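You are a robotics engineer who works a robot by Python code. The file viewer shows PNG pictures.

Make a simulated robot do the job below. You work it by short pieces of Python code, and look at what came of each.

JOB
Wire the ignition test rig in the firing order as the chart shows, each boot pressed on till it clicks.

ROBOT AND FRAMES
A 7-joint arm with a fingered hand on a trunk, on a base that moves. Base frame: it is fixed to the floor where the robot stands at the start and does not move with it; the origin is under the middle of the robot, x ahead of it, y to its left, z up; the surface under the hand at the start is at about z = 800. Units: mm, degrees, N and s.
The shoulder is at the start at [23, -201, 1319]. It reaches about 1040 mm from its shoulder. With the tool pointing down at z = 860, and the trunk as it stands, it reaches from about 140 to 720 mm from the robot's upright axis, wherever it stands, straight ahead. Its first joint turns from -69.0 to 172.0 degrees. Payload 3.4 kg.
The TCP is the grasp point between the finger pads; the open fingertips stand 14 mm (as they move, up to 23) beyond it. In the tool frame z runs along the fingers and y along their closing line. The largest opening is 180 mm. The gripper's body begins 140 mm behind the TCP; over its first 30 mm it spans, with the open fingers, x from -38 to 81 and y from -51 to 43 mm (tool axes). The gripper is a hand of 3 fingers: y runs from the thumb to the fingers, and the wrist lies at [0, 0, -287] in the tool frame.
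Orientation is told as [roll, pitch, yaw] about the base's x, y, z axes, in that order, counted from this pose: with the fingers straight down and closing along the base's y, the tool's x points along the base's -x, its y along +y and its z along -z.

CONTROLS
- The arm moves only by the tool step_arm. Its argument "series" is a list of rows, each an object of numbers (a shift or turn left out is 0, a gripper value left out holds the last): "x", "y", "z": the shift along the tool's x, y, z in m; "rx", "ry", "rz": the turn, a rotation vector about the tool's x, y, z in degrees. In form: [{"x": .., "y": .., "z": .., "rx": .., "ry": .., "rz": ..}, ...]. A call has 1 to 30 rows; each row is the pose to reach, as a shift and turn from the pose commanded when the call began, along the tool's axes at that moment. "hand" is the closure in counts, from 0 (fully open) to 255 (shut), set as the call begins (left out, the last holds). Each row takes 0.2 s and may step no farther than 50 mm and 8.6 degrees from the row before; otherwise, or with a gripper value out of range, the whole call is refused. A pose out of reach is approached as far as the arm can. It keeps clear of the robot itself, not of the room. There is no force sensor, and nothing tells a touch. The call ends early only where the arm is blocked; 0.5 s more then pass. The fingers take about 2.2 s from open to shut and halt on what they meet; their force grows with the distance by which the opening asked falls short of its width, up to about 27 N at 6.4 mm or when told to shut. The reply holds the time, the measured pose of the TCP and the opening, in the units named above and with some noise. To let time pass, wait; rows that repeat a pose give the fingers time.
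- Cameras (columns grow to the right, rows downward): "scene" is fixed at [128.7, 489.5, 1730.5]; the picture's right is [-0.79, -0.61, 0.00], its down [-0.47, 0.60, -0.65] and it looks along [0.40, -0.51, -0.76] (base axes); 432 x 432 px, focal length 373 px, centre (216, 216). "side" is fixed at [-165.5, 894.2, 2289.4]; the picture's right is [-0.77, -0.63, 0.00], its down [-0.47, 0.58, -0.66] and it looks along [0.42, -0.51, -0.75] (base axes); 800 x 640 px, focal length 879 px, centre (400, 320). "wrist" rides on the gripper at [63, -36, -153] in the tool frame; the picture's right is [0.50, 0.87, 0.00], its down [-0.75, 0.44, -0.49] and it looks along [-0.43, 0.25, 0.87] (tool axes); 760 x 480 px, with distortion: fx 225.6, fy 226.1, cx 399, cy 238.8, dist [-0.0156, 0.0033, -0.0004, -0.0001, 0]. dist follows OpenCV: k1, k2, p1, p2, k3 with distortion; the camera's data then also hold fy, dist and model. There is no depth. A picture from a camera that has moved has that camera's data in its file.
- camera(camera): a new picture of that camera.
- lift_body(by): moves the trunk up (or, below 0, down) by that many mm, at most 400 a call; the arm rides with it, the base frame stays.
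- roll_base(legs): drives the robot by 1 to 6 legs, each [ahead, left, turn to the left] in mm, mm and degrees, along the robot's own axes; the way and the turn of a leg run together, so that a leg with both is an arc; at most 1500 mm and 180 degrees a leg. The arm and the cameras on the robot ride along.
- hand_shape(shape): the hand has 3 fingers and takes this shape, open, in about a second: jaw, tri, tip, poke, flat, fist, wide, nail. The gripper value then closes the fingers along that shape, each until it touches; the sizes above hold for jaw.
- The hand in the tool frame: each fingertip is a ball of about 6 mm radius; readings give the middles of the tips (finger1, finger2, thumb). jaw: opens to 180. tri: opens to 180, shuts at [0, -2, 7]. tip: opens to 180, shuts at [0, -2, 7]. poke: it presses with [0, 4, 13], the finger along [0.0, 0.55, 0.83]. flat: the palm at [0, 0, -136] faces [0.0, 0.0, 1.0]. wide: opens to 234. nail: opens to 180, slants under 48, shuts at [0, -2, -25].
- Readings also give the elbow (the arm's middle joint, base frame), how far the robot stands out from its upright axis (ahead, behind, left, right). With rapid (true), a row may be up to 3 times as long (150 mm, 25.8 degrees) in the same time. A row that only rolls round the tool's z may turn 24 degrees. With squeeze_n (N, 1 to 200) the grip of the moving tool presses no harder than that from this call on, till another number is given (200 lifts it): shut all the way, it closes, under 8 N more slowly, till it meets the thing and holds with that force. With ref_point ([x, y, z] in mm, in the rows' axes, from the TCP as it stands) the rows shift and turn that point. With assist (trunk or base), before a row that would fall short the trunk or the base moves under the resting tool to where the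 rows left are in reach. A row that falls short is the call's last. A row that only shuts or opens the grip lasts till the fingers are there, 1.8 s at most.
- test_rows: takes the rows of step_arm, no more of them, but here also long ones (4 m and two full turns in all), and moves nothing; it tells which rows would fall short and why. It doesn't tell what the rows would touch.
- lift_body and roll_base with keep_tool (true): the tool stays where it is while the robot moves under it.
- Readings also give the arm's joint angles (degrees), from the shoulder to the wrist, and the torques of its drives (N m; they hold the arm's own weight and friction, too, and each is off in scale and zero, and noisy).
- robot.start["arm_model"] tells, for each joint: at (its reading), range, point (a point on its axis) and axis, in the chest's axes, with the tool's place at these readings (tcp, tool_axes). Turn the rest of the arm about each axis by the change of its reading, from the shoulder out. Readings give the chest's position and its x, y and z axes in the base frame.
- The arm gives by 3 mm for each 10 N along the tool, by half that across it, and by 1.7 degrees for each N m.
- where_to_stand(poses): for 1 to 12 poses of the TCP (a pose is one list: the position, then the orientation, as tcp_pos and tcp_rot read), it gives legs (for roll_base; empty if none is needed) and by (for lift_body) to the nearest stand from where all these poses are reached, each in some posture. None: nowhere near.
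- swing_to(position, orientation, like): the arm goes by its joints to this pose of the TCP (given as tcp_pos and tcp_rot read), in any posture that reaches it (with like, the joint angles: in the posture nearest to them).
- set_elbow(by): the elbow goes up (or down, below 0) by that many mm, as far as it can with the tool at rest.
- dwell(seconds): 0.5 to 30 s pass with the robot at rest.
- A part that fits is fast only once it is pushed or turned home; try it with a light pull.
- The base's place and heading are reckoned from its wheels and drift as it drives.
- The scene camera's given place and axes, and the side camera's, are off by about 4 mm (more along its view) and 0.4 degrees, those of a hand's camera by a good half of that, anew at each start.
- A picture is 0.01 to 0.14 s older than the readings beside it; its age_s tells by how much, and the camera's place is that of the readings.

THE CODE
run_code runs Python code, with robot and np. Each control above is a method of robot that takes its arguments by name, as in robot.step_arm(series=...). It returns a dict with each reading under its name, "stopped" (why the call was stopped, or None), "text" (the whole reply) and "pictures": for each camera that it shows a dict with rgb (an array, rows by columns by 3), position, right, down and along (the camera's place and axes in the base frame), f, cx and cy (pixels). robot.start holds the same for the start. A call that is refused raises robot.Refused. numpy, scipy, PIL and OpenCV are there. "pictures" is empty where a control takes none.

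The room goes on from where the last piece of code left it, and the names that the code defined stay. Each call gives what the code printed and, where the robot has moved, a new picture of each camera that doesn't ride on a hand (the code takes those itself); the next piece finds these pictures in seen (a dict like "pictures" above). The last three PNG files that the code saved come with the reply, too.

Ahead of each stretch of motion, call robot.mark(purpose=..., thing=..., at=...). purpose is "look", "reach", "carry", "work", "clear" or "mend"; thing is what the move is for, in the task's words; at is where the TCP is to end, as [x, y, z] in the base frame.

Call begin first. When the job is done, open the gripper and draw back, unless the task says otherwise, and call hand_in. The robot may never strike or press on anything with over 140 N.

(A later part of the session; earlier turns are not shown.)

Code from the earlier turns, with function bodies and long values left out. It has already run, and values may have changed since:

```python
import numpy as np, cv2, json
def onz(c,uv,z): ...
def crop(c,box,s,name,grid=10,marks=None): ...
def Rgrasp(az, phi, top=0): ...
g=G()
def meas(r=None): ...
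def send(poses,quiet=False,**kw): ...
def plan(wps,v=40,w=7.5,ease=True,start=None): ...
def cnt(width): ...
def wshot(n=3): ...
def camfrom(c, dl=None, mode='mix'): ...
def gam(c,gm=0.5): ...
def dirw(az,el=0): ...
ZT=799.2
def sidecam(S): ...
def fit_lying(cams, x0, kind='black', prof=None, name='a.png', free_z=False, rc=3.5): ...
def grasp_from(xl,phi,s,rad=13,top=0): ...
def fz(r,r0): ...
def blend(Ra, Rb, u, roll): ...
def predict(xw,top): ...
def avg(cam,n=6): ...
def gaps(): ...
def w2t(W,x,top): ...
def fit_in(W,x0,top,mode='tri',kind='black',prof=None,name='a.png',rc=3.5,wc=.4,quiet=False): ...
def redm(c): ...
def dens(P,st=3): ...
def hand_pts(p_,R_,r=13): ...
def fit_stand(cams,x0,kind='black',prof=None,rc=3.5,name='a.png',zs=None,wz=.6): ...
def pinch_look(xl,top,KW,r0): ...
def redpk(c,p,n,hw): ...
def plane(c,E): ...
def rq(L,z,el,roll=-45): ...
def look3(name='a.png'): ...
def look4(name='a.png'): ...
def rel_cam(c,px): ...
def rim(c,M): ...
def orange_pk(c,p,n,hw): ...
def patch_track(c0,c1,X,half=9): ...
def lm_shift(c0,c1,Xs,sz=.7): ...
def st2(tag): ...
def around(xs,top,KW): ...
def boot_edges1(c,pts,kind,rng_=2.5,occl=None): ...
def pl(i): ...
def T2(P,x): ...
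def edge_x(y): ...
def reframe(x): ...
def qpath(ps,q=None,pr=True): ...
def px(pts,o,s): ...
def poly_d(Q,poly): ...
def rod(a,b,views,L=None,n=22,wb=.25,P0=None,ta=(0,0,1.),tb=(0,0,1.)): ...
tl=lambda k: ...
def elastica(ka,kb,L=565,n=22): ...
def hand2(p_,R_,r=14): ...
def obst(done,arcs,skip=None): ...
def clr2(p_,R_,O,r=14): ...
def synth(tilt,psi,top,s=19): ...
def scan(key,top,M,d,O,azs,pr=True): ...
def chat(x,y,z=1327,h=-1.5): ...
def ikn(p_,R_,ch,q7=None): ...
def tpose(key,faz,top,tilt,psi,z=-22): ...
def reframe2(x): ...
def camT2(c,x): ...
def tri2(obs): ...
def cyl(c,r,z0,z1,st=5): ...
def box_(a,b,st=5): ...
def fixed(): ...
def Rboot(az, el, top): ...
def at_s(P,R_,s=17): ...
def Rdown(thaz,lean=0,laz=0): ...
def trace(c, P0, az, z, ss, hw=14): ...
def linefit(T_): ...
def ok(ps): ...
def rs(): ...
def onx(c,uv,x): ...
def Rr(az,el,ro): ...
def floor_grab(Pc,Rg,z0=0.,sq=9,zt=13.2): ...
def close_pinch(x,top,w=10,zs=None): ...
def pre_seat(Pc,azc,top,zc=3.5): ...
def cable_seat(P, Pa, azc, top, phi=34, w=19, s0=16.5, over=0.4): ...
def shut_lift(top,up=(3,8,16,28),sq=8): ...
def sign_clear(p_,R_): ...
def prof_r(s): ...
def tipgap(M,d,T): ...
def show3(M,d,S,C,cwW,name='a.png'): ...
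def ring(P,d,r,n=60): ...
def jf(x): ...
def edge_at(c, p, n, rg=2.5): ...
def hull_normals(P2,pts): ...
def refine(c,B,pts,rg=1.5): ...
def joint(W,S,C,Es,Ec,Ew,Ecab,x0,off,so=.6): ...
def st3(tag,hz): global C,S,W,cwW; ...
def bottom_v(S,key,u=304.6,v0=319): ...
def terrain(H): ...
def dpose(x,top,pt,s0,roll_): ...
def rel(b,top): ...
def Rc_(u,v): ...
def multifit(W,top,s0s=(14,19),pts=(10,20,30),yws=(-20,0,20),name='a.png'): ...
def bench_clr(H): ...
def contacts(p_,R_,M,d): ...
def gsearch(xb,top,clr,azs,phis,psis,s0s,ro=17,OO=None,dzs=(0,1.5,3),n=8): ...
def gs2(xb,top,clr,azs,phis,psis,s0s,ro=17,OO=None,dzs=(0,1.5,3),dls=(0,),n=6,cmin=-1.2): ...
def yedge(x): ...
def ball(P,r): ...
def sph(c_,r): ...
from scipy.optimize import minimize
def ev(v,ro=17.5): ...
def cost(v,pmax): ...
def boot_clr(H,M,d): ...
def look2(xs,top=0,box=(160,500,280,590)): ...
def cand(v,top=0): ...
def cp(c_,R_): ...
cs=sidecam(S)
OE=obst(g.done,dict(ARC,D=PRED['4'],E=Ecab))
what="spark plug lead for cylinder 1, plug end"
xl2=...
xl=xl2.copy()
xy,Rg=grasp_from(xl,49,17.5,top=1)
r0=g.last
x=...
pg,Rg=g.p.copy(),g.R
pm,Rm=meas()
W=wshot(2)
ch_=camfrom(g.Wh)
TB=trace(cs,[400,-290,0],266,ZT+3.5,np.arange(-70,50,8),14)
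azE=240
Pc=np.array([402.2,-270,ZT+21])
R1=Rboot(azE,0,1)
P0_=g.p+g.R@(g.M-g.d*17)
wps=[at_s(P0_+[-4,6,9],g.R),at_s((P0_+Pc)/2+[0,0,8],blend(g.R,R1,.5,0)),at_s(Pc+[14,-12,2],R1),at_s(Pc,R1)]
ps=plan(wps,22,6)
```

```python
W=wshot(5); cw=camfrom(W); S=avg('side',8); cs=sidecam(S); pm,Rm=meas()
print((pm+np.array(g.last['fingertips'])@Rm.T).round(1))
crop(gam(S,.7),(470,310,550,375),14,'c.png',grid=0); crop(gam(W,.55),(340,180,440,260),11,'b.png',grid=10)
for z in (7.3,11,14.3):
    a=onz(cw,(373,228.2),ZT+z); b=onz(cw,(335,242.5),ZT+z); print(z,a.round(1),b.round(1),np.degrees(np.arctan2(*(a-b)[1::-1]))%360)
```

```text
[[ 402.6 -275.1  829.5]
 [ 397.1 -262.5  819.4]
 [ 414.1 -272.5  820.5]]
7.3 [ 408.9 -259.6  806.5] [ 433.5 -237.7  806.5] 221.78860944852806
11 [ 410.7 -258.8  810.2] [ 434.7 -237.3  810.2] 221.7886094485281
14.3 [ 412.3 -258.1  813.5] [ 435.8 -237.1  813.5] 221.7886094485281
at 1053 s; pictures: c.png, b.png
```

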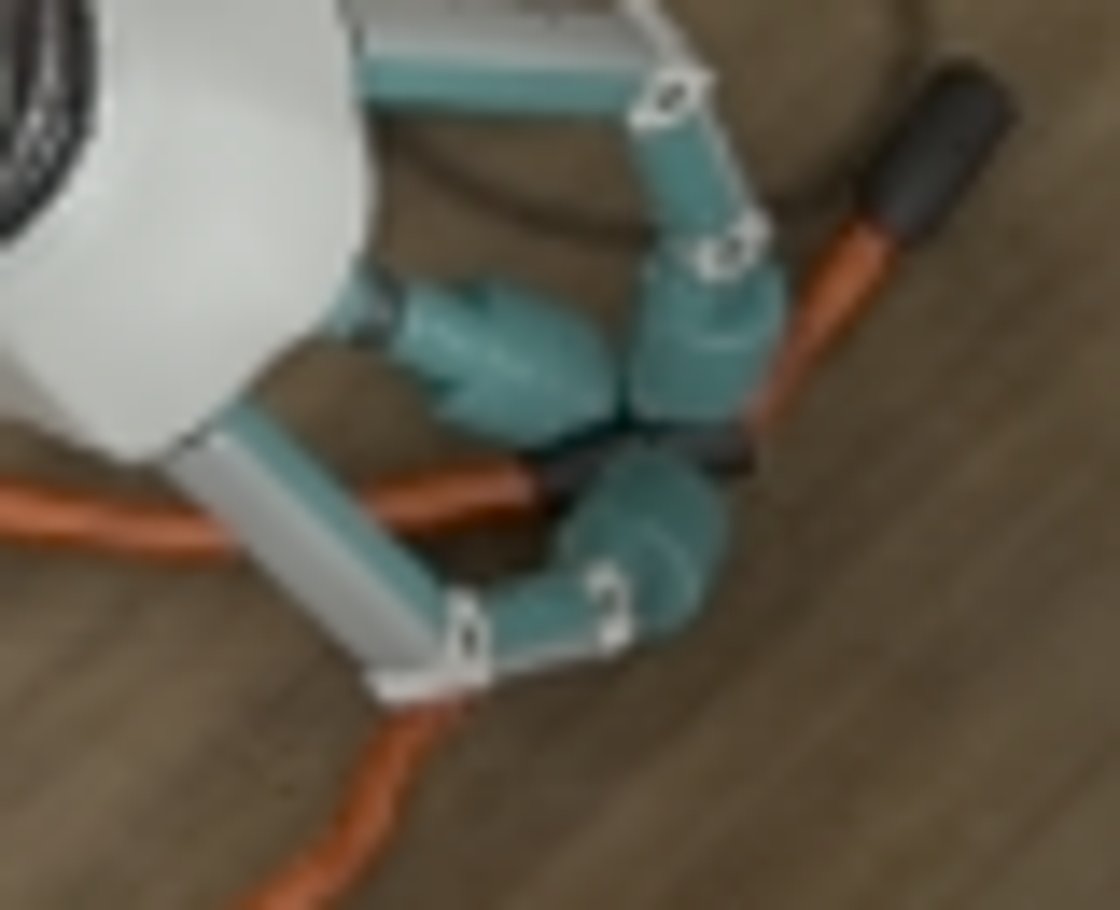

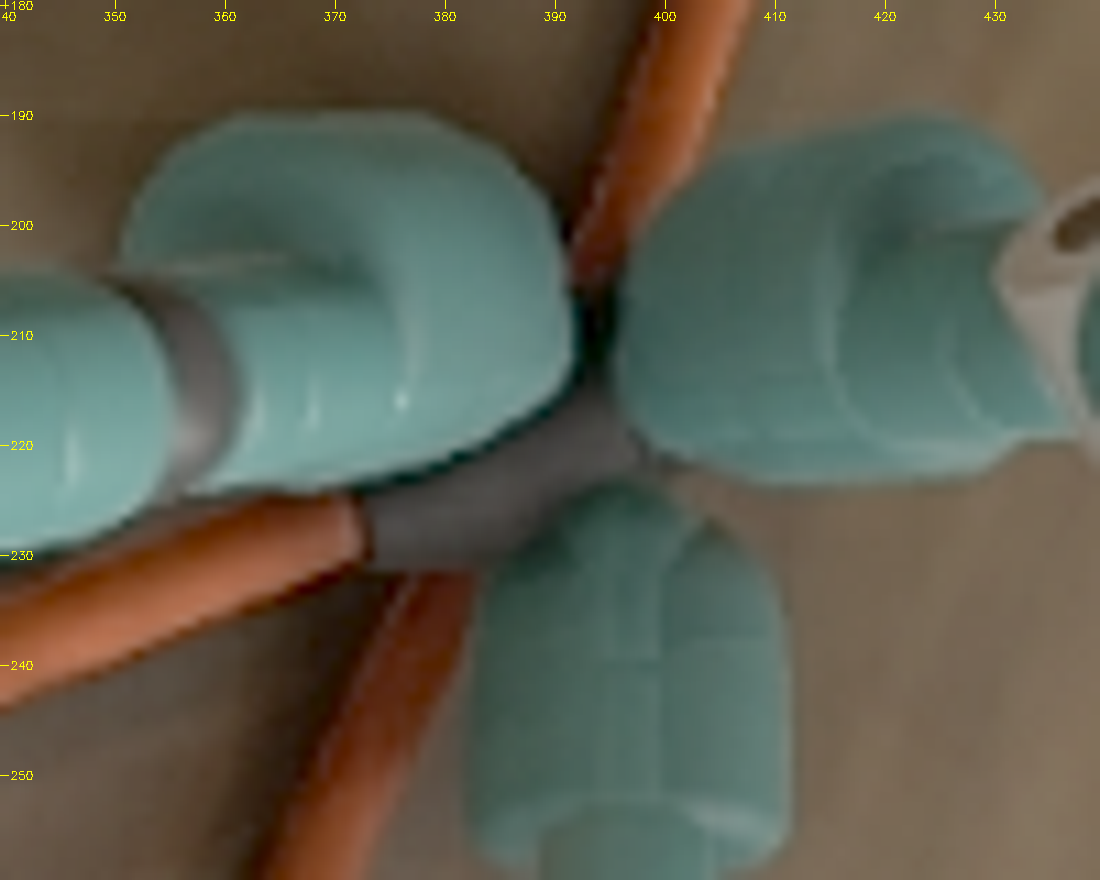

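```python
robot.mark(purpose="reach",thing=what,at=list((g.p-[0,0,12]).round()))
send([(g.p,g.R)]*2,hand=cnt(24),squeeze_n=8,quiet=True)
W=wshot(4); cw=camfrom(W); g.Wc=W; pm,Rm=meas()
x0=np.r_[np.array([411.,-259,ZT+13.5])+dirw(229)*35,229,0]
x=fit_stand([cw],x0,wz=.05,zs=ZT+6,name='a.png'); b=w2t(W,x,1); print(b.round(1),g.last['gripper_width']); rel(b,1)
crop(gam(W,.6),(330,130,520,320),5,'b.png',grid=0); S=avg('side',8); crop(gam(S,.7),(470,310,550,375),14,'c.png',grid=0)
```

```text
mouth [ 382.8 -277.2  812.9] az,el [194.3   7.4] tail [ 416.7 -268.5  808.3] [40]
[-5.5 15.3 24.5 61.5 47.6] 25.2
s [ 8.  12.9 37.1] up [25.9 -5.3 11.9] side [ -9.7 -15.8  -2.6]
at 1055 s; pictures: scene, side, a.png, b.png, c.png
```

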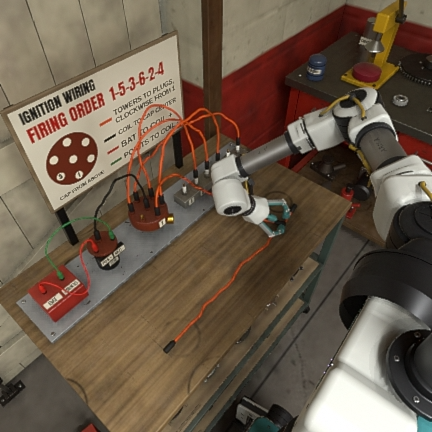

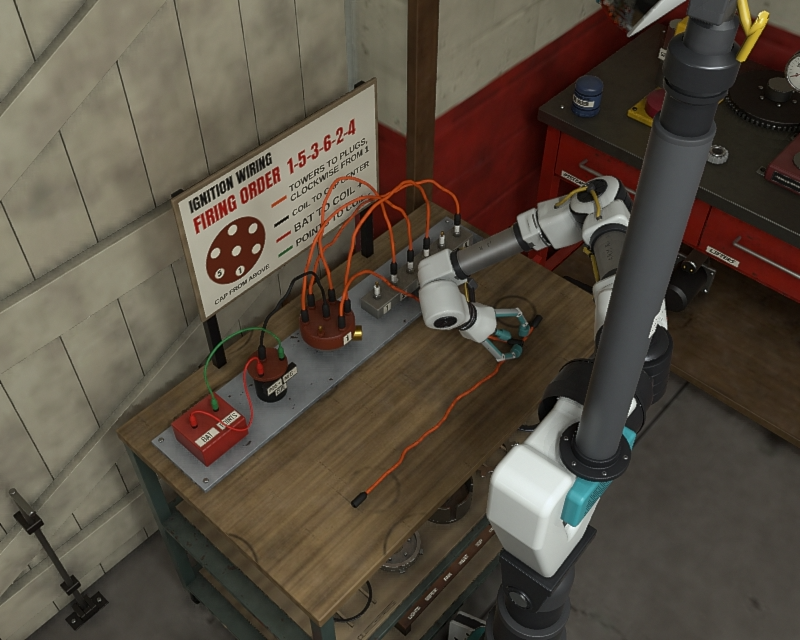

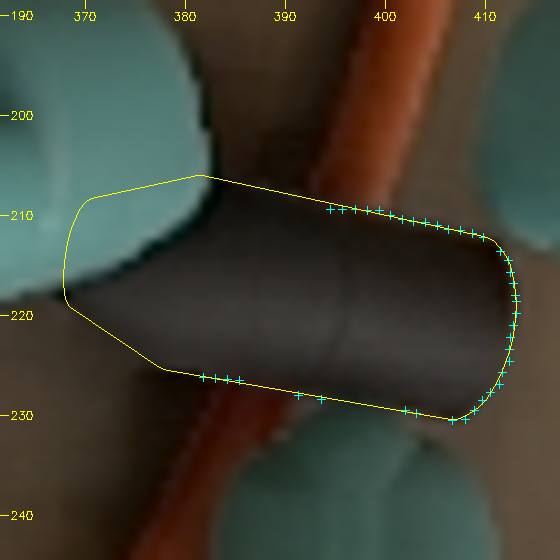

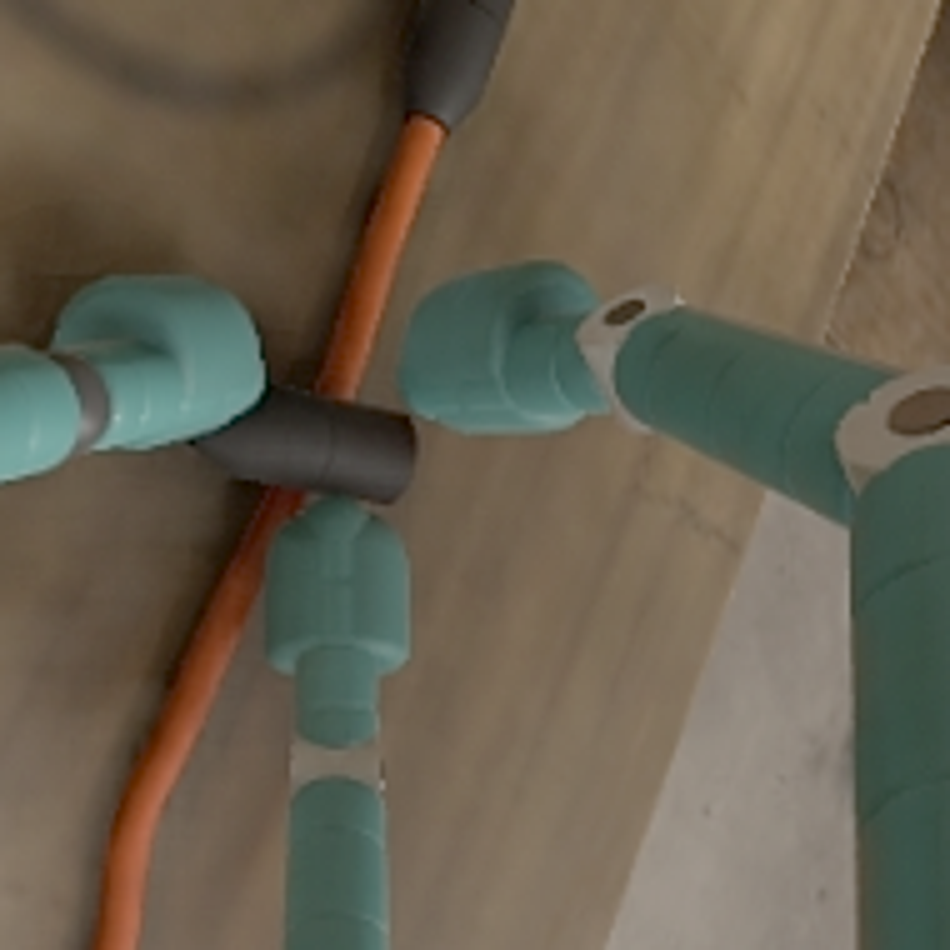

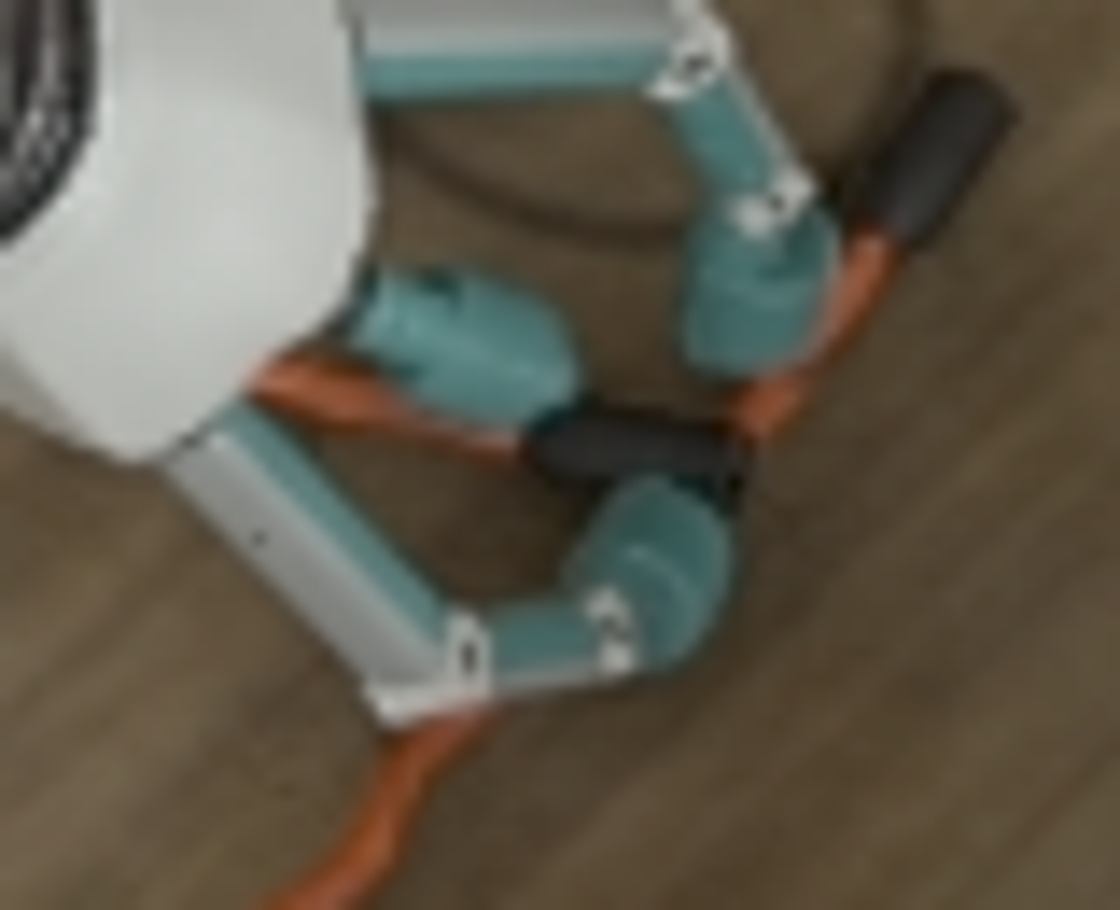

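```python
for it in range(2):
    x=fit_stand([cw],x,wz=1.2,zs=ZT+6.7+19*np.sin(np.radians(x[4])),name='a.png')
xb=x.copy(); M,d=xb[:3],dirw(xb[3],xb[4])
T_=trace(cw,[400,-270,0],260,ZT+3.5,np.arange(-70,62,6),12); print(T_.round(1))
```

```text
mouth [ 384.8 -276.   816.1] az,el [193.5   8.6] tail [ 418.8 -267.8  810.8] [38]
mouth [ 385.  -275.9  816.5] az,el [193.6   9.4] tail [ 418.9 -267.7  810.7] [40]
[[ 399.4 -229.3  802.7    7.8  -40. ]
 [ 399.  -235.3  802.7    8.   -34. ]
 [ 398.5 -241.3  802.7    8.   -28. ]
 [ 397.9 -247.3  802.7    8.   -22. ]
 [ 397.7 -253.4  802.7    5.8  -16. ]
 [ 397.6 -259.4  802.7    4.5  -10. ]
 [ 394.8 -265.   802.7    6.5   -4. ]
 [ 393.7 -289.2  802.7    7.2   20. ]
 [ 393.6 -295.3  802.7    7.8   26. ]
 [ 394.  -301.4  802.7    7.5   32. ]
 [ 393.9 -307.5  802.7    8.    38. ]
 [ 394.2 -313.7  802.7    8.8   44. ]
 [ 394.5 -319.8  802.7    8.5   50. ]
 [ 393.7 -325.8  802.7    9.    56. ]]
at 1055 s; pictures: a.png
```

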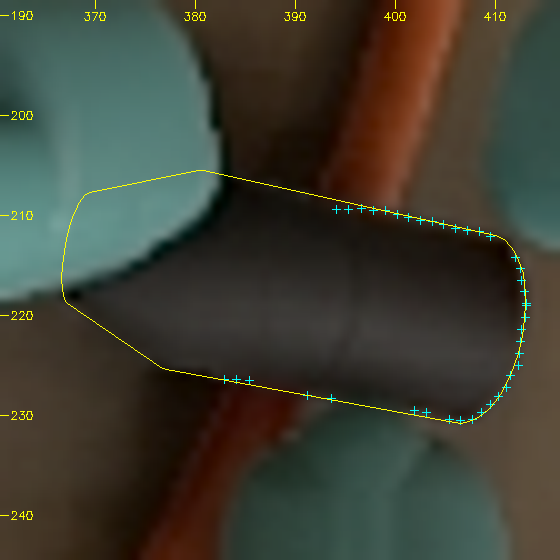

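```python
xb=np.array([384.3,-276.2,815.2,193.7,8.]); M,d=xb[:3],dirw(xb[3],xb[4])
Bc=dens([[399.4,-229.3,802.7],[397.9,-247.3,802.7],[395.4,-272,802.7],[393.7,-290,802.7],[394.2,-325,802.7]],1)
def clrB(H): return np.minimum(H[:,2]-ZT-H[:,3],np.linalg.norm(H[:,None,:3]-Bc[None],axis=2).min(1)-3.5-H[:,3]+.7)
def evB(v,ro=16.5):
    p_,R_=cand(v,1); H=np.vstack([hand_pts(p_,R_,ro),hand_pts(p_,R_,14)]); H=H[H[:,2]<ZT+40]; c=clrB(H); ct=contacts(p_,R_,M,d)
    if ct is None: return None
    return c.min(),ct,np.degrees(np.arccos(R_[:,2]@d)),H[c.argmin()]
def costB(v,pmax):
    e=evB(v)
    if e is None: return 1e3
    c,ct,pt,_=e
    return ct[2].max()+30*max(0,.5-c)+3*max(0,pt-pmax)+6*max(0,4-ct[1].min())+6*max(0,ct[1].max()-25)+6*max(0,ct[0].max()-17)
for pmax in (38,44,50):
    for az,psi in ((194,0),(205,0),(183,0),(194,15),(194,-15)):
        v0=np.array([az,pmax-9,psi,17,2,0.])
        r=minimize(costB,v0,args=(pmax,),method='Nelder-Mead',options=dict(maxfev=250,initial_simplex=v0+np.vstack([np.zeros(6),np.diag([6,3,6,1,1,1])])))
        e=evB(r.x); print(pmax,r.x.round(1),round(r.fun,1),'clr',round(e[0],1),e[1][0].round(1),e[1][1].round(),e[1][2].round(),round(e[2]),e[3].round())
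```

```text
38 [191.7  30.   -0.   17.4   4.   -1.4] 163.8 clr 0.5 [11.  16.2 13. ] [11. 23. 21.] [106. 164.  90.] 38 [ 422. -293.  810.   10.    2.]
38 [190.9  29.9   0.   18.    4.    0.4] 164.5 clr 0.5 [11.  14.5 14.8] [11. 23. 22.] [ 94. 164. 101.] 38 [ 413. -246.  810.   10.    1.]
38 [184.6  29.   -0.   15.9   4.   -0.4] 162.7 clr 0.5 [11.  16.  13.8] [ 9. 23. 18.] [ 97. 163. 100.] 38 [ 417. -294.  810.   10.    2.]
38 [193.1  30.1  -0.   18.4   4.   -0. ] 165.0 clr 0.5 [11.  14.8 14.5] [12. 23. 23.] [ 98. 165.  98.] 38 [ 423. -291.  810.   10.    2.]
38 [189.5  32.3   0.   17.1   3.3  -1.7] 166.8 clr 0.5 [12.2 16.8 12.5] [ 9. 24. 20.] [109. 159.  92.] 40 [ 413. -249.  810.   10.    1.]
44 [189.5  35.8  -0.   18.    2.4  -0.2] 154.6 clr 0.5 [14.2 15.  14. ] [ 8. 24. 22.] [101. 155. 104.] 44 [ 421. -292.  810.   10.    2.]
44 [190.9  35.9   0.   18.9   2.5   0. ] 155.7 clr 0.5 [14.2 14.8 14.2] [ 9. 25. 23.] [100. 156. 104.] 44 [ 414. -246.  810.   10.    1.]
44 [183.5  34.9  -0.   16.8   2.5   0.5] 154.1 clr 0.5 [13.8 15.  14.2] [ 8. 24. 19.] [ 94. 154. 112.] 44 [ 418. -294.  810.   10.    2.]
44 [191.7  36.   -0.   18.6   2.5   0. ] 155.5 clr 0.5 [14.2 14.5 14.2] [ 9. 24. 23.] [101. 155. 104.] 44 [ 423. -291.  810.   10.    2.]
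44 [187.2  35.6  -0.   17.2   2.4  -0.2] 154.1 clr 0.5 [14.2 15.2 13.8] [ 7. 24. 21.] [100. 154. 106.] 44 [ 420. -293.  810.   10.    2.]
50 [178.9  40.1  -0.   16.6   1.    1.4] 144.9 clr 0.5 [16.5 14.5 14.5] [ 5. 25. 19.] [ 87. 145. 128.] 50 [ 416. -294.  810.   10.    2.]
50 [181.5  40.6   0.   16.9   0.9   1.4] 144.9 clr 0.5 [17.  14.  14.5] [ 4. 25. 20.] [ 88. 145. 127.] 50 [ 416. -248.  810.   10.    1.]
50 [182.5  40.9  -0.   17.    0.8   2. ] 144.7 clr 0.5 [17.  13.2 15.2] [ 4. 24. 20.] [ 86. 145. 130.] 50 [ 418. -292.  810.   10.    2.]
50 [190.8  40.8  -0.   19.8   1.3   1.7] 149.4 clr 0.5 [17.  12.5 15.8] [ 7. 25. 25.] [ 92. 149. 119.] 49 [ 423. -289.  810.   10.    2.]
50 [186.3  39.7   0.   17.3   1.2  -0.9] 147.4 clr 0.5 [17.  16.  12.8] [ 5. 25. 21.] [106. 147. 107.] 48 [ 415. -248.  810.   10.    1.]
at 1055 s; pictures: none, as the robot has not moved
```

```python
xb0=xb.copy(); xb=np.array([384.3,-276.2,ZT+14.2,193.7,0.]); M,d=xb[:3],dirw(xb[3],xb[4])
def costB(v,pmax):
    e=evB(v)
    if e is None: return 1e3
    c,ct,pt,_=e
    return ct[2].max()+30*max(0,.8-c)+3*max(0,pt-pmax)+6*max(0,4.5-ct[1].min())+6*max(0,ct[1].min()-6)+6*max(0,ct[1].max()-24.5)+6*max(0,ct[0].max()-15.5)
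for pmax in (38,42,46):
    for az,psi in ((186,0.1),(178,3),(190,-5)):
        v0=np.array([az,pmax-1,psi,15,0.1,0.1])
        r=minimize(costB,v0,args=(pmax,),method='Nelder-Mead',options=dict(maxfev=250,initial_simplex=v0+np.vstack([np.zeros(6),np.diag([6,3,6,1,1,1])])))
        e=evB(r.x); print(pmax,r.x.round(1),round(r.fun,1),'clr',round(e[0],1),e[1][0].round(1),e[1][1].round(),e[1][2].round(),round(e[2]),e[3].round())
```

```text
38 [180.7  40.1   0.1  15.8   0.8  -0.4] 149.3 clr 0.8 [15.5 15.5 12.8] [ 6. 24. 17.] [105. 138. 117.] 42 [ 405. -258.  808.    6.    1.]
38 [178.2  39.9   0.1  15.2   0.9  -0.2] 151.9 clr 0.8 [15.2 15.8 12.8] [ 6. 24. 16.] [103. 137. 119.] 42 [ 405. -259.  808.    6.    1.]
38 [179.2  40.   -0.4  15.5   0.9  -0. ] 150.7 clr 0.8 [15.2 15.5 13.2] [ 6. 24. 17.] [102. 138. 120.] 42 [ 405. -258.  808.    6.    1.]
42 [179.9  40.2   0.   15.7   0.8  -0.2] 137.4 clr 0.8 [15.5 15.5 13. ] [ 6. 24. 17.] [104. 137. 119.] 42 [ 416. -250.  811.   10.    1.]
42 [178.7  39.9   0.   15.4   0.8  -0. ] 137.9 clr 0.8 [15.2 15.5 13. ] [ 6. 24. 17.] [102. 137. 120.] 42 [ 416. -250.  810.   10.    1.]
42 [180.   40.2  -0.   15.7   0.8  -0.1] 137.4 clr 0.8 [15.5 15.5 13. ] [ 6. 24. 17.] [103. 137. 119.] 42 [ 416. -296.  811.   10.    2.]
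46 [174.   41.2   0.   15.2   0.5   1.4] 134.4 clr 0.8 [15.  14.8 14.2] [ 6. 24. 15.] [ 91. 134. 134.] 45 [ 417. -250.  811.   10.    1.]
46 [175.9  42.3   0.4  15.3   0.3   1.4] 134.1 clr 0.8 [15.5 14.5 14.2] [ 5. 24. 16.] [ 92. 134. 134.] 45 [ 417. -250.  811.   10.    1.]
46 [179.4  43.   -0.4  16.3   0.4   2.4] 136.6 clr 0.9 [15.5 12.8 15.2] [ 6. 23. 18.] [ 87. 137. 137.] 45 [ 404. -258.  809.    6.    1.]
at 1055 s; pictures: none, as the robot has not moved
```

```python
def hand3(p_,R_,r=14): return np.vstack([hand2(p_,R_,r),np.r_[p_+R_[:,2]*-287,62,3]])
def clr3(p_,R_,O,r=14):
    H=hand3(p_,R_,r); res=[]
    for n,(P,rad) in O.items():
        D=np.linalg.norm(H[:,None,:3]-P[None],axis=2)-H[:,3:4]-rad; i=np.unravel_index(np.argmin(D),D.shape); res.append((round(float(D[i]),1),n,'12tp'[int(H[i[0],4])],int(P[i[1],2])))
    return sorted(res)
O2={k:v for k,v in OE.items() if k!='aE'}
v=[183,42.5,0,15.9,.6,0]; e=evB(v); print(round(e[0],1),e[1][0],e[1][1].round(),e[1][2].round(),round(e[2]))
pN,RN=cand(v,1); cN=pN+RN[:,2]*7; c_a=g.p+g.R[:,2]*7; eo=np.array([-.6,0,.6]); print(c_a.round(1),cN.round(1))
wps=[cp(c_a+[0,0,6],blend(g.R,RN,.12,0)),cp(cN+[2,0,17]+eo,blend(g.R,RN,.8,0)),cp(cN+[1.5,0,11]+eo,RN),cp(cN+[.5,0,4]+eo,RN)]
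ps=plan(wps,7,7); M0,d0=xb0[:3],dirw(xb0[3],xb0[4])
for p1,R_ in ps:
    H=hand_pts(p1-eo,R_,18); bc=boot_clr(H,M0,d0); print(clrB(H).min().round(1),[float(bc[H[:,4]==j].min().round(1)) for j in range(3)],clr3(p1,R_,O2,18)[0])
q=qpath(ps,pr=True); print(ok(ps),[j['range'] for j in robot.start['arm_model']['joints']] if 'joints' in robot.start['arm_model'] else '')
```

```text
0.5 [16.25 15.   13.25] [ 5. 23. 18.] [103. 138. 119.] 44
[ 402.1 -271.7  825. ] [ 399.7 -272.4  814. ]
9.9 [14.0, 3.7, 2.3] (145.6, 'aD', 'p', 1055)
12.0 [15.9, 5.8, 4.8] (127.1, 'aD', 'p', 1062)
12.0 [15.7, 6.3, 5.2] (109.1, 'aD', 'p', 1072)
12.2 [15.5, 6.7, 5.5] (94.9, 'aD', 'p', 1079)
12.8 [15.4, 6.8, 5.7] (85.0, 'aD', 'p', 1097)
13.5 [15.3, 6.8, 6.0] (79.3, 'aD', 'p', 1114)
14.0 [15.3, 6.7, 6.5] (69.6, 'aA', 'p', 1018)
14.5 [15.4, 6.4, 6.9] (54.7, 'aF', 'p', 1046)
12.2 [13.2, 4.0, 5.7] (37.5, 'aF', 'p', 1027)
8.3 [8.9, 1.3, 3.9] (26.6, 'aF', 'p', 1017)
5.0 [5.2, 0.5, 3.1] (26.8, 'aF', 'p', 1013)
3.3 [3.3, 0.5, 3.1] (27.0, 'aF', 'p', 1013)
[[  83   59 -117   92 -116   94   39    0]
 [  82   57 -115   82 -108   96   41    0]
 [  79   55 -112   72 -101   98   43    0]
 [  77   54 -110   61  -94  100   45    0]
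 [  73   50 -109   47  -87  104   46    0]
 [  71   48 -108   40  -85  105   45    0]] [  71   48 -108   40  -85  105   45    0]
True
at 1055 s; pictures: scene, side
```

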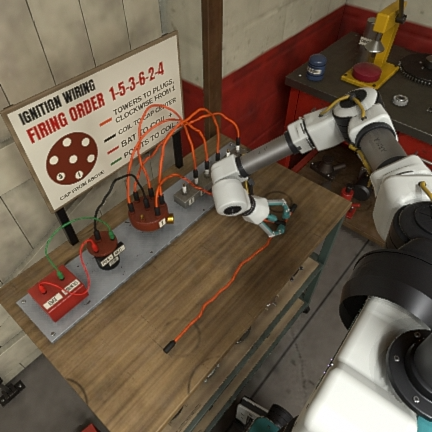

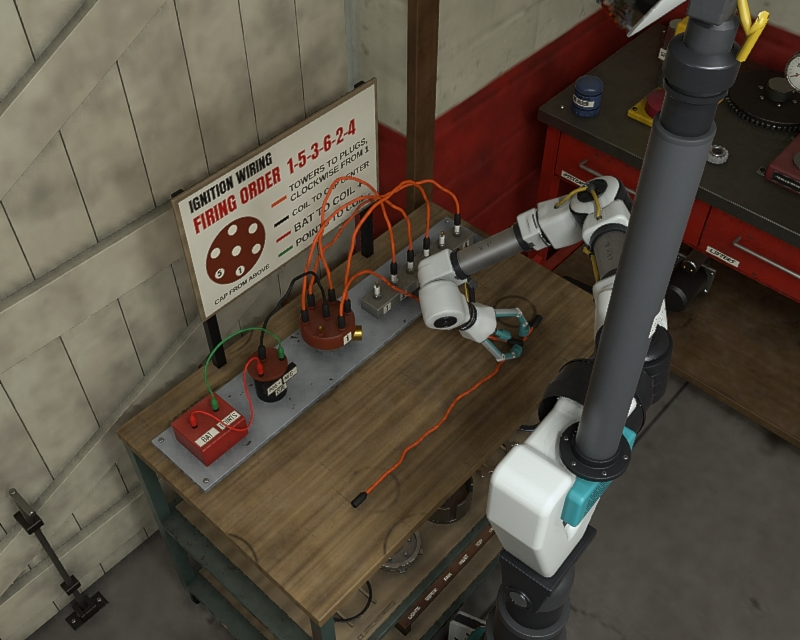

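```python
lt=np.array([0,1.2,0])
wps=[cp(c_a+[0,0,6],blend(g.R,RN,.12,0)),cp(cN+[2,0,17]+eo,blend(g.R,RN,.8,0)),cp(cN+[1.5,0,11]+eo+lt,RN)]
ps=plan(wps,7,7); cw0=cw
if ok(ps):
    robot.mark(purpose="reach",thing=what,at=list(pN.round()))
    send(ps,hand=cnt(27),quiet=True); r0=g.last
    W=wshot(4); cw=camfrom(W); g.Wc=W
    x=fit_stand([cw],xb0,wz=.3,zs=ZT+8.5,name='a.png'); b=w2t(W,x,1); print(b.round(1),g.last['gripper_width'],'err',(W['tp']-W['cp']).round(1)); rel(b,1)
    x2=fit_stand([cw,cw0],x,wz=0,name=None)
    crop(gam(W,.6),(330,130,520,320),5,'b.png',grid=0); T_=trace(cw,[397,-270,0],262,ZT+3.5,np.arange(-52,56,6),12); print(T_.round(1))
```

```text
mouth [ 383.6 -271.2  814.7] az,el [182.5   8.2] tail [ 418.5 -269.7  809.7] [55]
[ 4.1  3.5 26.4 50.8  0.5] 26.8 err [ 1.7 -0.1 -3.2]
s [ 0.9 24.2 23.2] up [24.5  5.7  5.1] side [  0.5 -16.2  17.6]
mouth [ 383.2 -271.   814.1] az,el [181.9   6.8] tail [ 418.3 -269.8  809.9] [56, 9]
[[ 396.4 -253.8  802.7    7.8  -16. ]
 [ 394.8 -308.1  802.7    7.2   38. ]
 [ 394.8 -314.1  802.7    7.5   44. ]
 [ 394.2 -320.1  802.7    6.5   50. ]]
at 1058 s; pictures: scene, side, a.png, b.png
```

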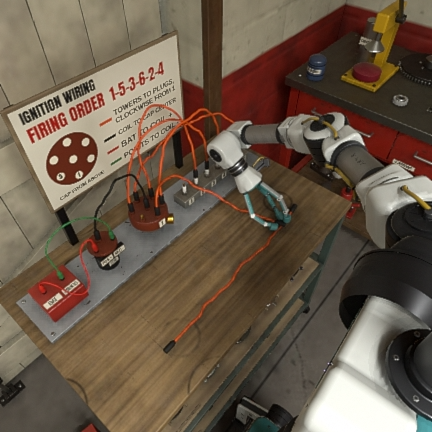

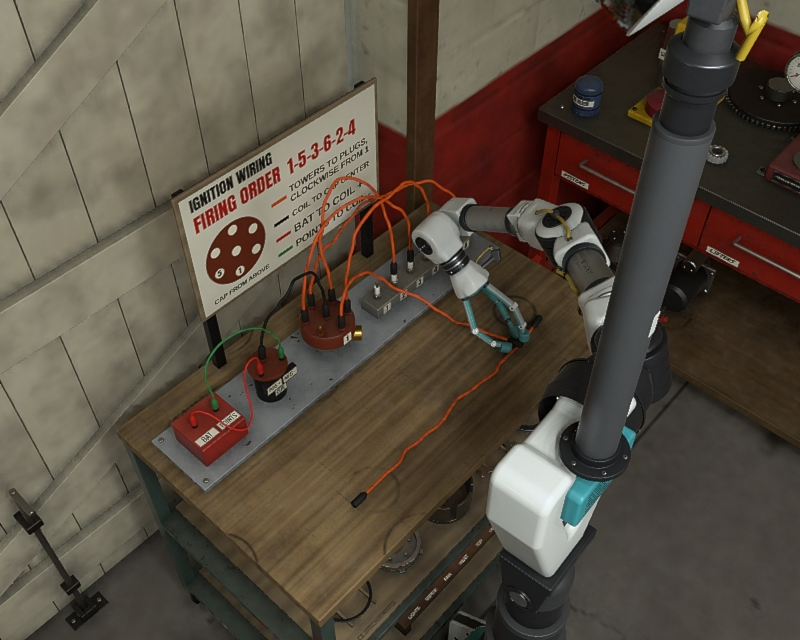

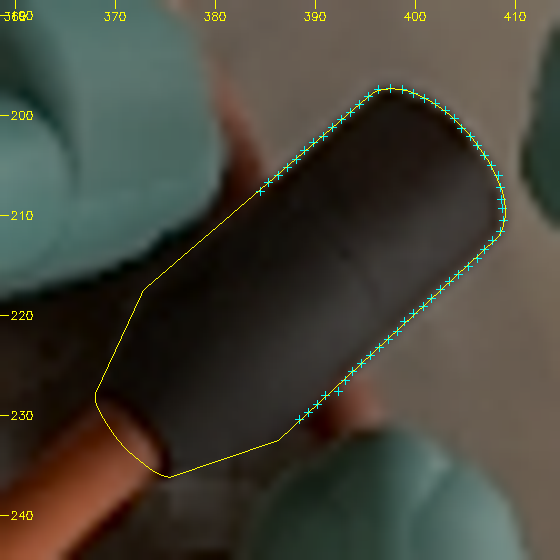

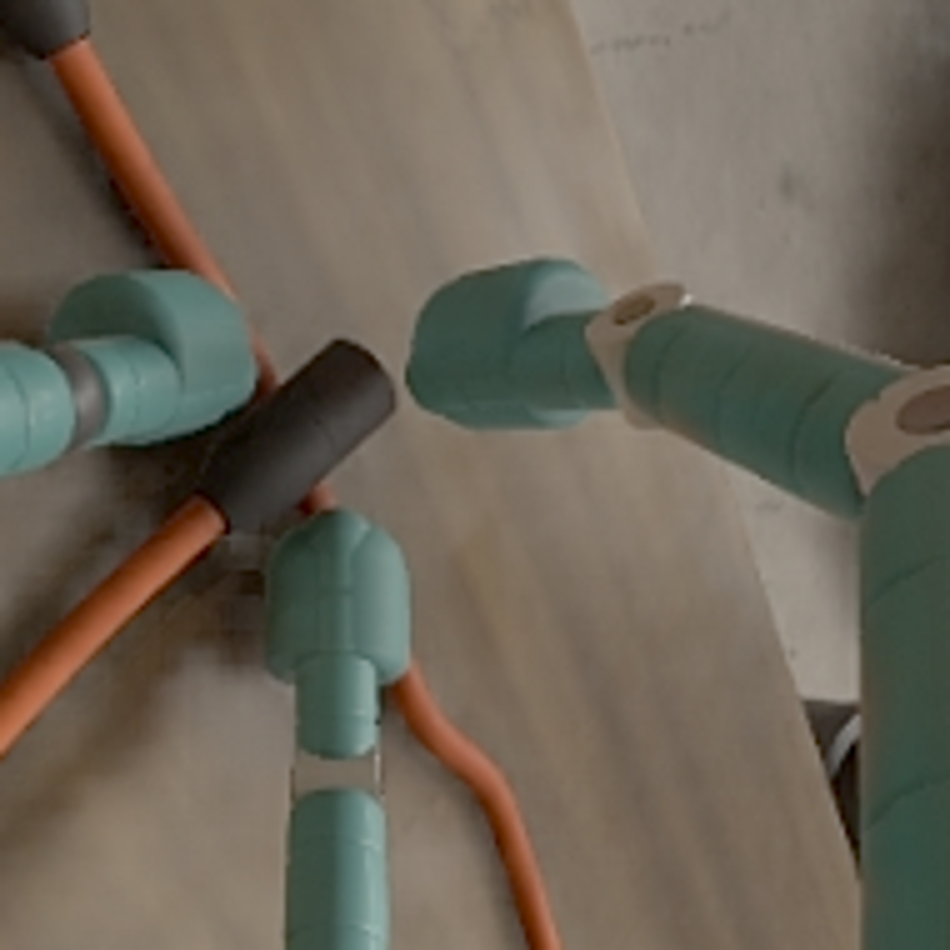

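```python
xb0=x.copy(); p1=g.p+[-1.3,-.4,-9.3]; R_=g.R
robot.mark(purpose="reach",thing=what,at=list(p1.round()))
send([(g.p+(p1-g.p)*u,R_) for u in (.4,.75,1,1)],hand=cnt(23),quiet=True)
W=wshot(4); cw=camfrom(W); g.Wc=W; pm,Rm=meas()
x=fit_stand([cw],xb0,wz=.3,zs=ZT+8,name='a.png'); b=w2t(W,x,1); print(b.round(1),g.last['gripper_width'],'err',(W['tp']-W['cp']).round(1),'F',fz(g.last,r0).round(1)); rel(b,1)
print(((pm+np.array(g.last['fingertips'])@Rm.T)[:,2]-ZT).round(1))
crop(gam(W,.6),(330,130,520,320),5,'b.png',grid=0)
```

```text
mouth [ 382.1 -270.9  814.7] az,el [184.3   9.2] tail [ 416.8 -268.3  809.1] [42]
[ 9.1  7.2 21.1 51.7 -1.3] 23.2 err [ 2.  -0.1 -1. ] F [ 1.6 -0.3  2.5]
s [ 2.9 24.7 24.6] up [15.4 -1.4 -2.2] side [  2.8 -13.3  17.6]
[29.8  9.4  9.3]
at 1059 s; pictures: scene, side, a.png, b.png
```

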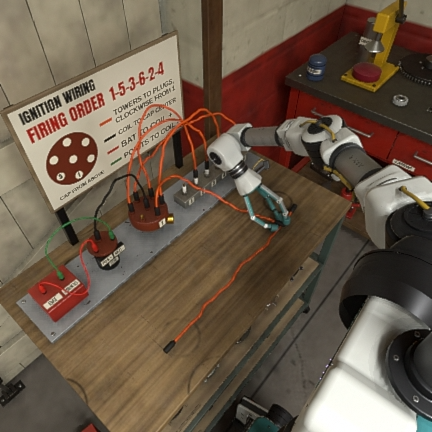

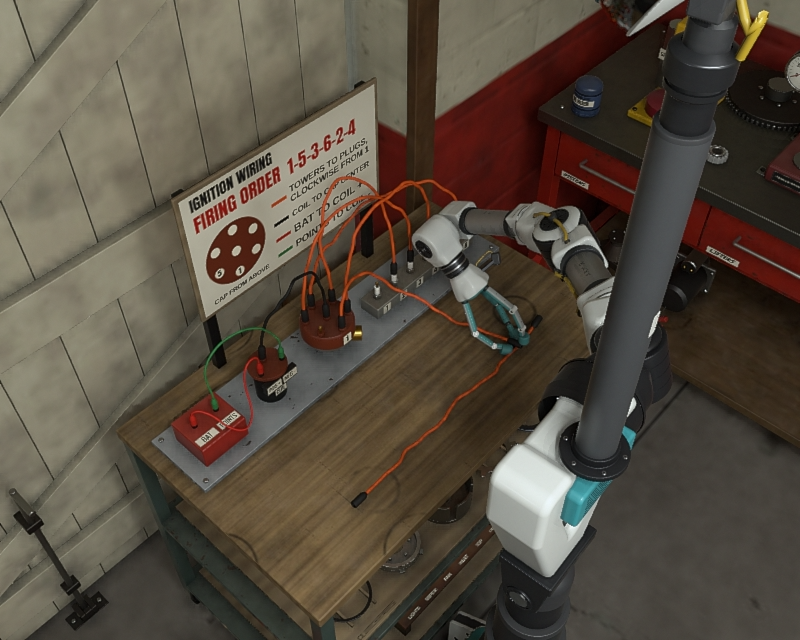

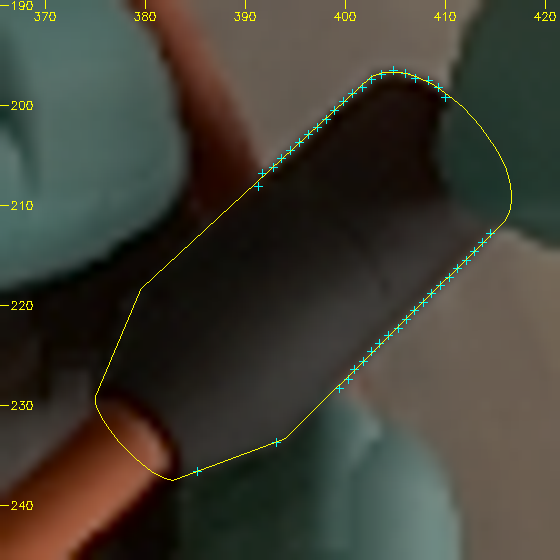

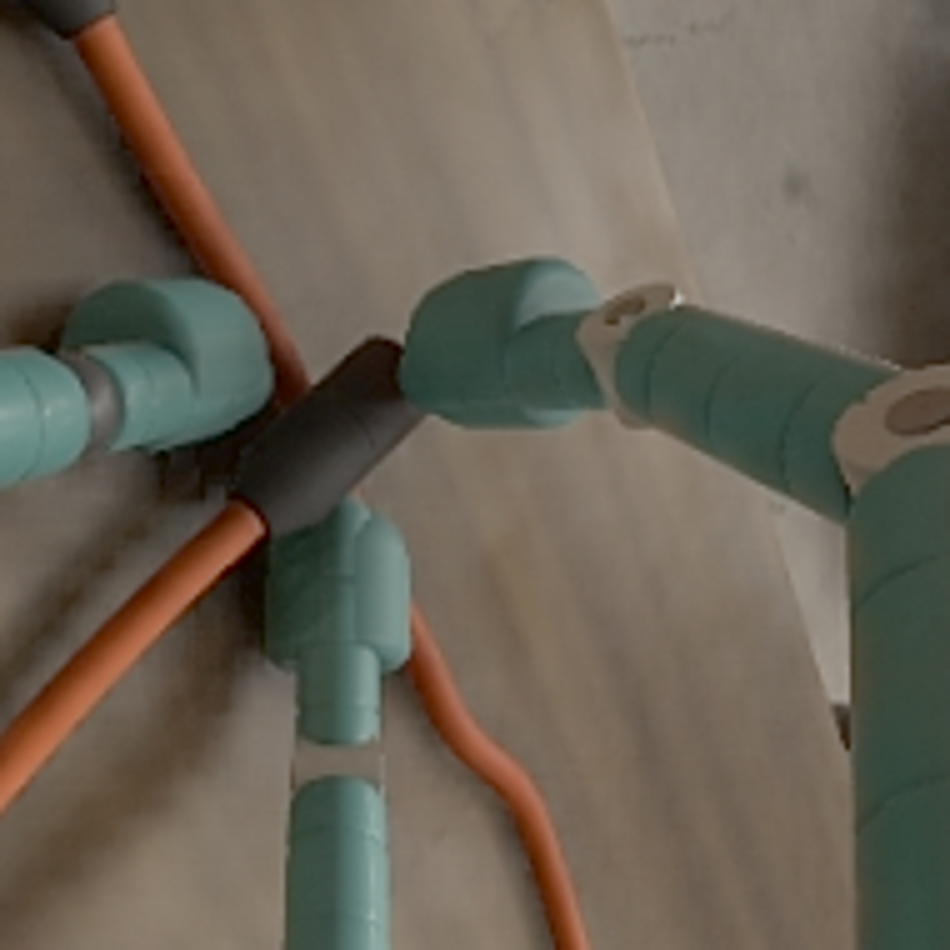

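```python
xb0=x.copy(); lo=np.array([-8.85*.866,-8.85*.5,7.])  # midpoint of the lower tips (tool frame)
Pl=g.p+g.R@lo; R1=Rgrasp(183.5,49.3,1); Pl1=Pl+[.6,1.8,-1.2]
ps=[(Pl+(Pl1-Pl)*u-blend(g.R,R1,u,0)@lo,blend(g.R,R1,u,0)) for u in (.35,.7,1,1)]
print(clr3(ps[-1][0],R1,O2,18)[0])
if ok(ps):
    robot.mark(purpose="reach",thing=what,at=list(ps[-1][0].round()))
    send(ps,quiet=True)
    W=wshot(4); cw=camfrom(W); g.Wc=W; pm,Rm=meas(); x0=xb0.copy(); x0[2]-=1.5; x0[4]=2
    x=fit_stand([cw],x0,wz=.2,zs=ZT+6,name='a.png'); b=w2t(W,x,1); print(b.round(1),g.last['gripper_width'],'err',(W['tp']-W['cp']).round(1),'F',fz(g.last,r0).round(1)); rel(b,1)
    print(((pm+np.array(g.last['fingertips'])@Rm.T)[:,2]-ZT).round(1))
    crop(gam(W,.6),(330,130,520,320),5,'b.png',grid=0)
```

```text
(54.4, 'aF', 'p', 1020)
mouth [ 383.8 -267.2  811.8] az,el [178.   -5.4] tail [ 419.  -268.4  815.1] [39]
[ 6.5  8.3 19.3 43.8  5.4] 22.1 err [ 0.6 -0.5  0.7] F [ 0.3 -1.9  4.6]
s [ 2.9 18.9 23.7] up [15.2 -5.2 -3.5] side [  2.9 -12.   17.5]
[28.  10.8  9.9]
at 1062 s; pictures: scene, side, a.png, b.png
```

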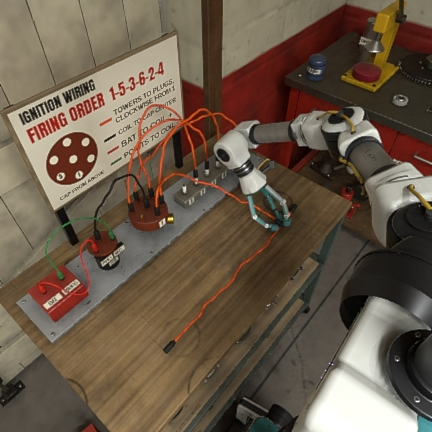

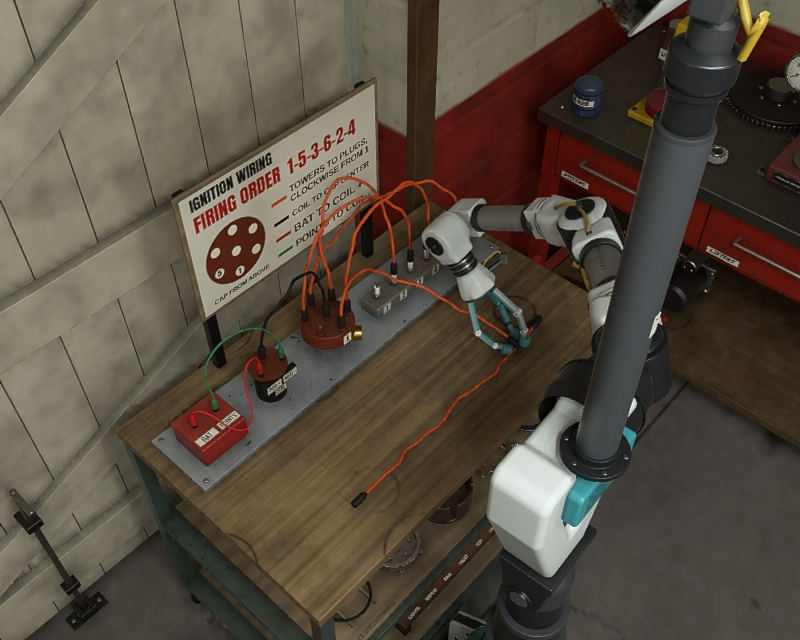

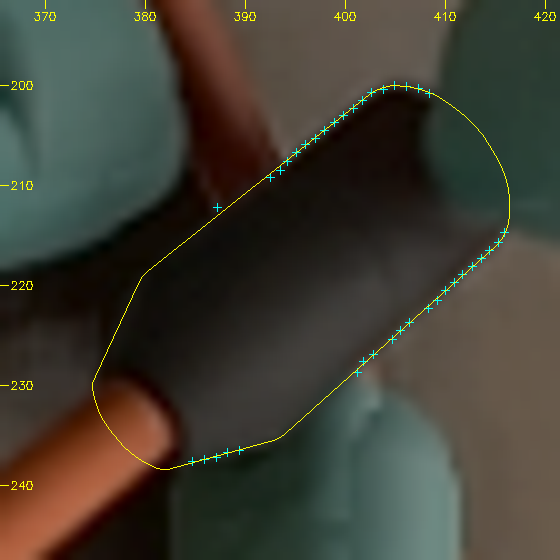

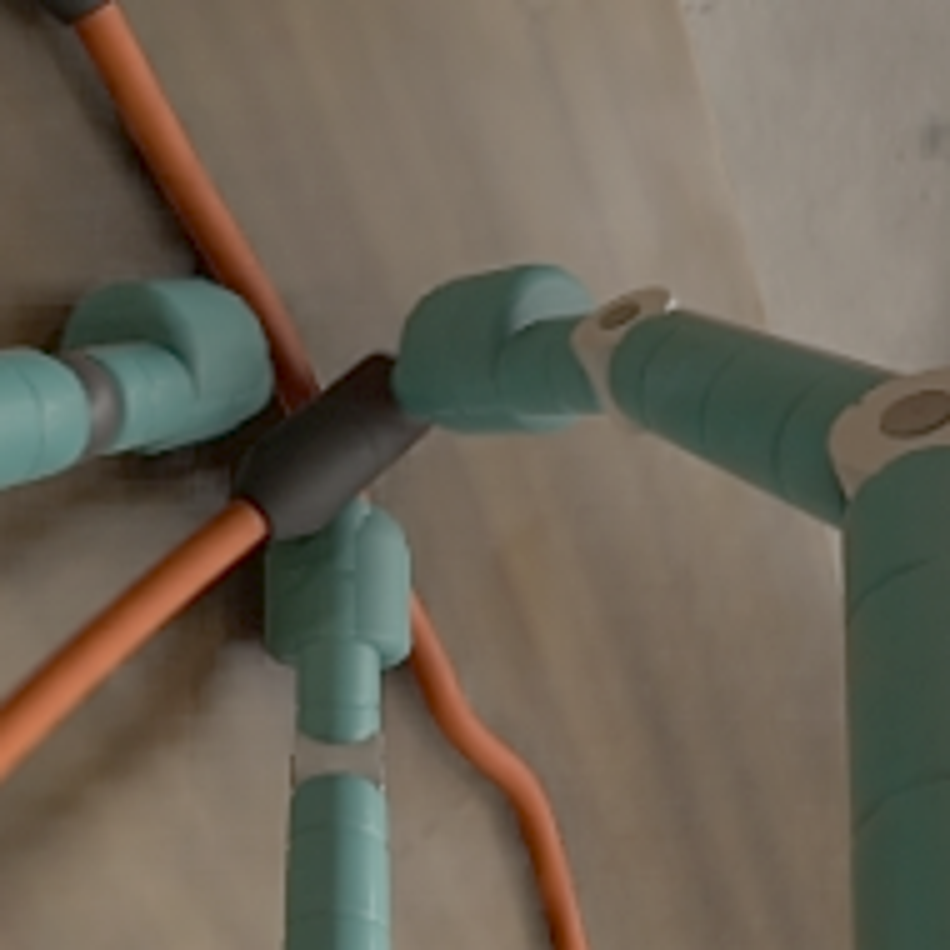

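```python
g.bx=b.copy(); g.bx[:3]=[4.5,3.5,19]
robot.mark(purpose="reach",thing=what,at=list((g.p+[0,0,28]).round()))
print(shut_lift(1)); rel(g.bx,1)
W=wshot(2); crop(gam(W,.6),(330,130,520,320),5,'b.png',grid=0)
```

```text
shut w 11.5
mouth [ 9.52  6.04 13.02] pitch,yaw [65.4  2.2] n 23 3 rms 0.4 s [-2.4 17.  18.6] dist [7.9 7.7 7.5] under [13.  1.]
w 11.6 [[13.9, 9.3, 6.8], [-8.2, 3.7, 7.5], [-0.8, -9.4, 5.4]] gaps [100. 166.  94.]
False
s [-2.4 17.  18.6] up [ 7.8 -2.5  0.6] side [-1.2 -7.3  7.5]
at 1066 s; pictures: scene, side, a.png, b.png
```

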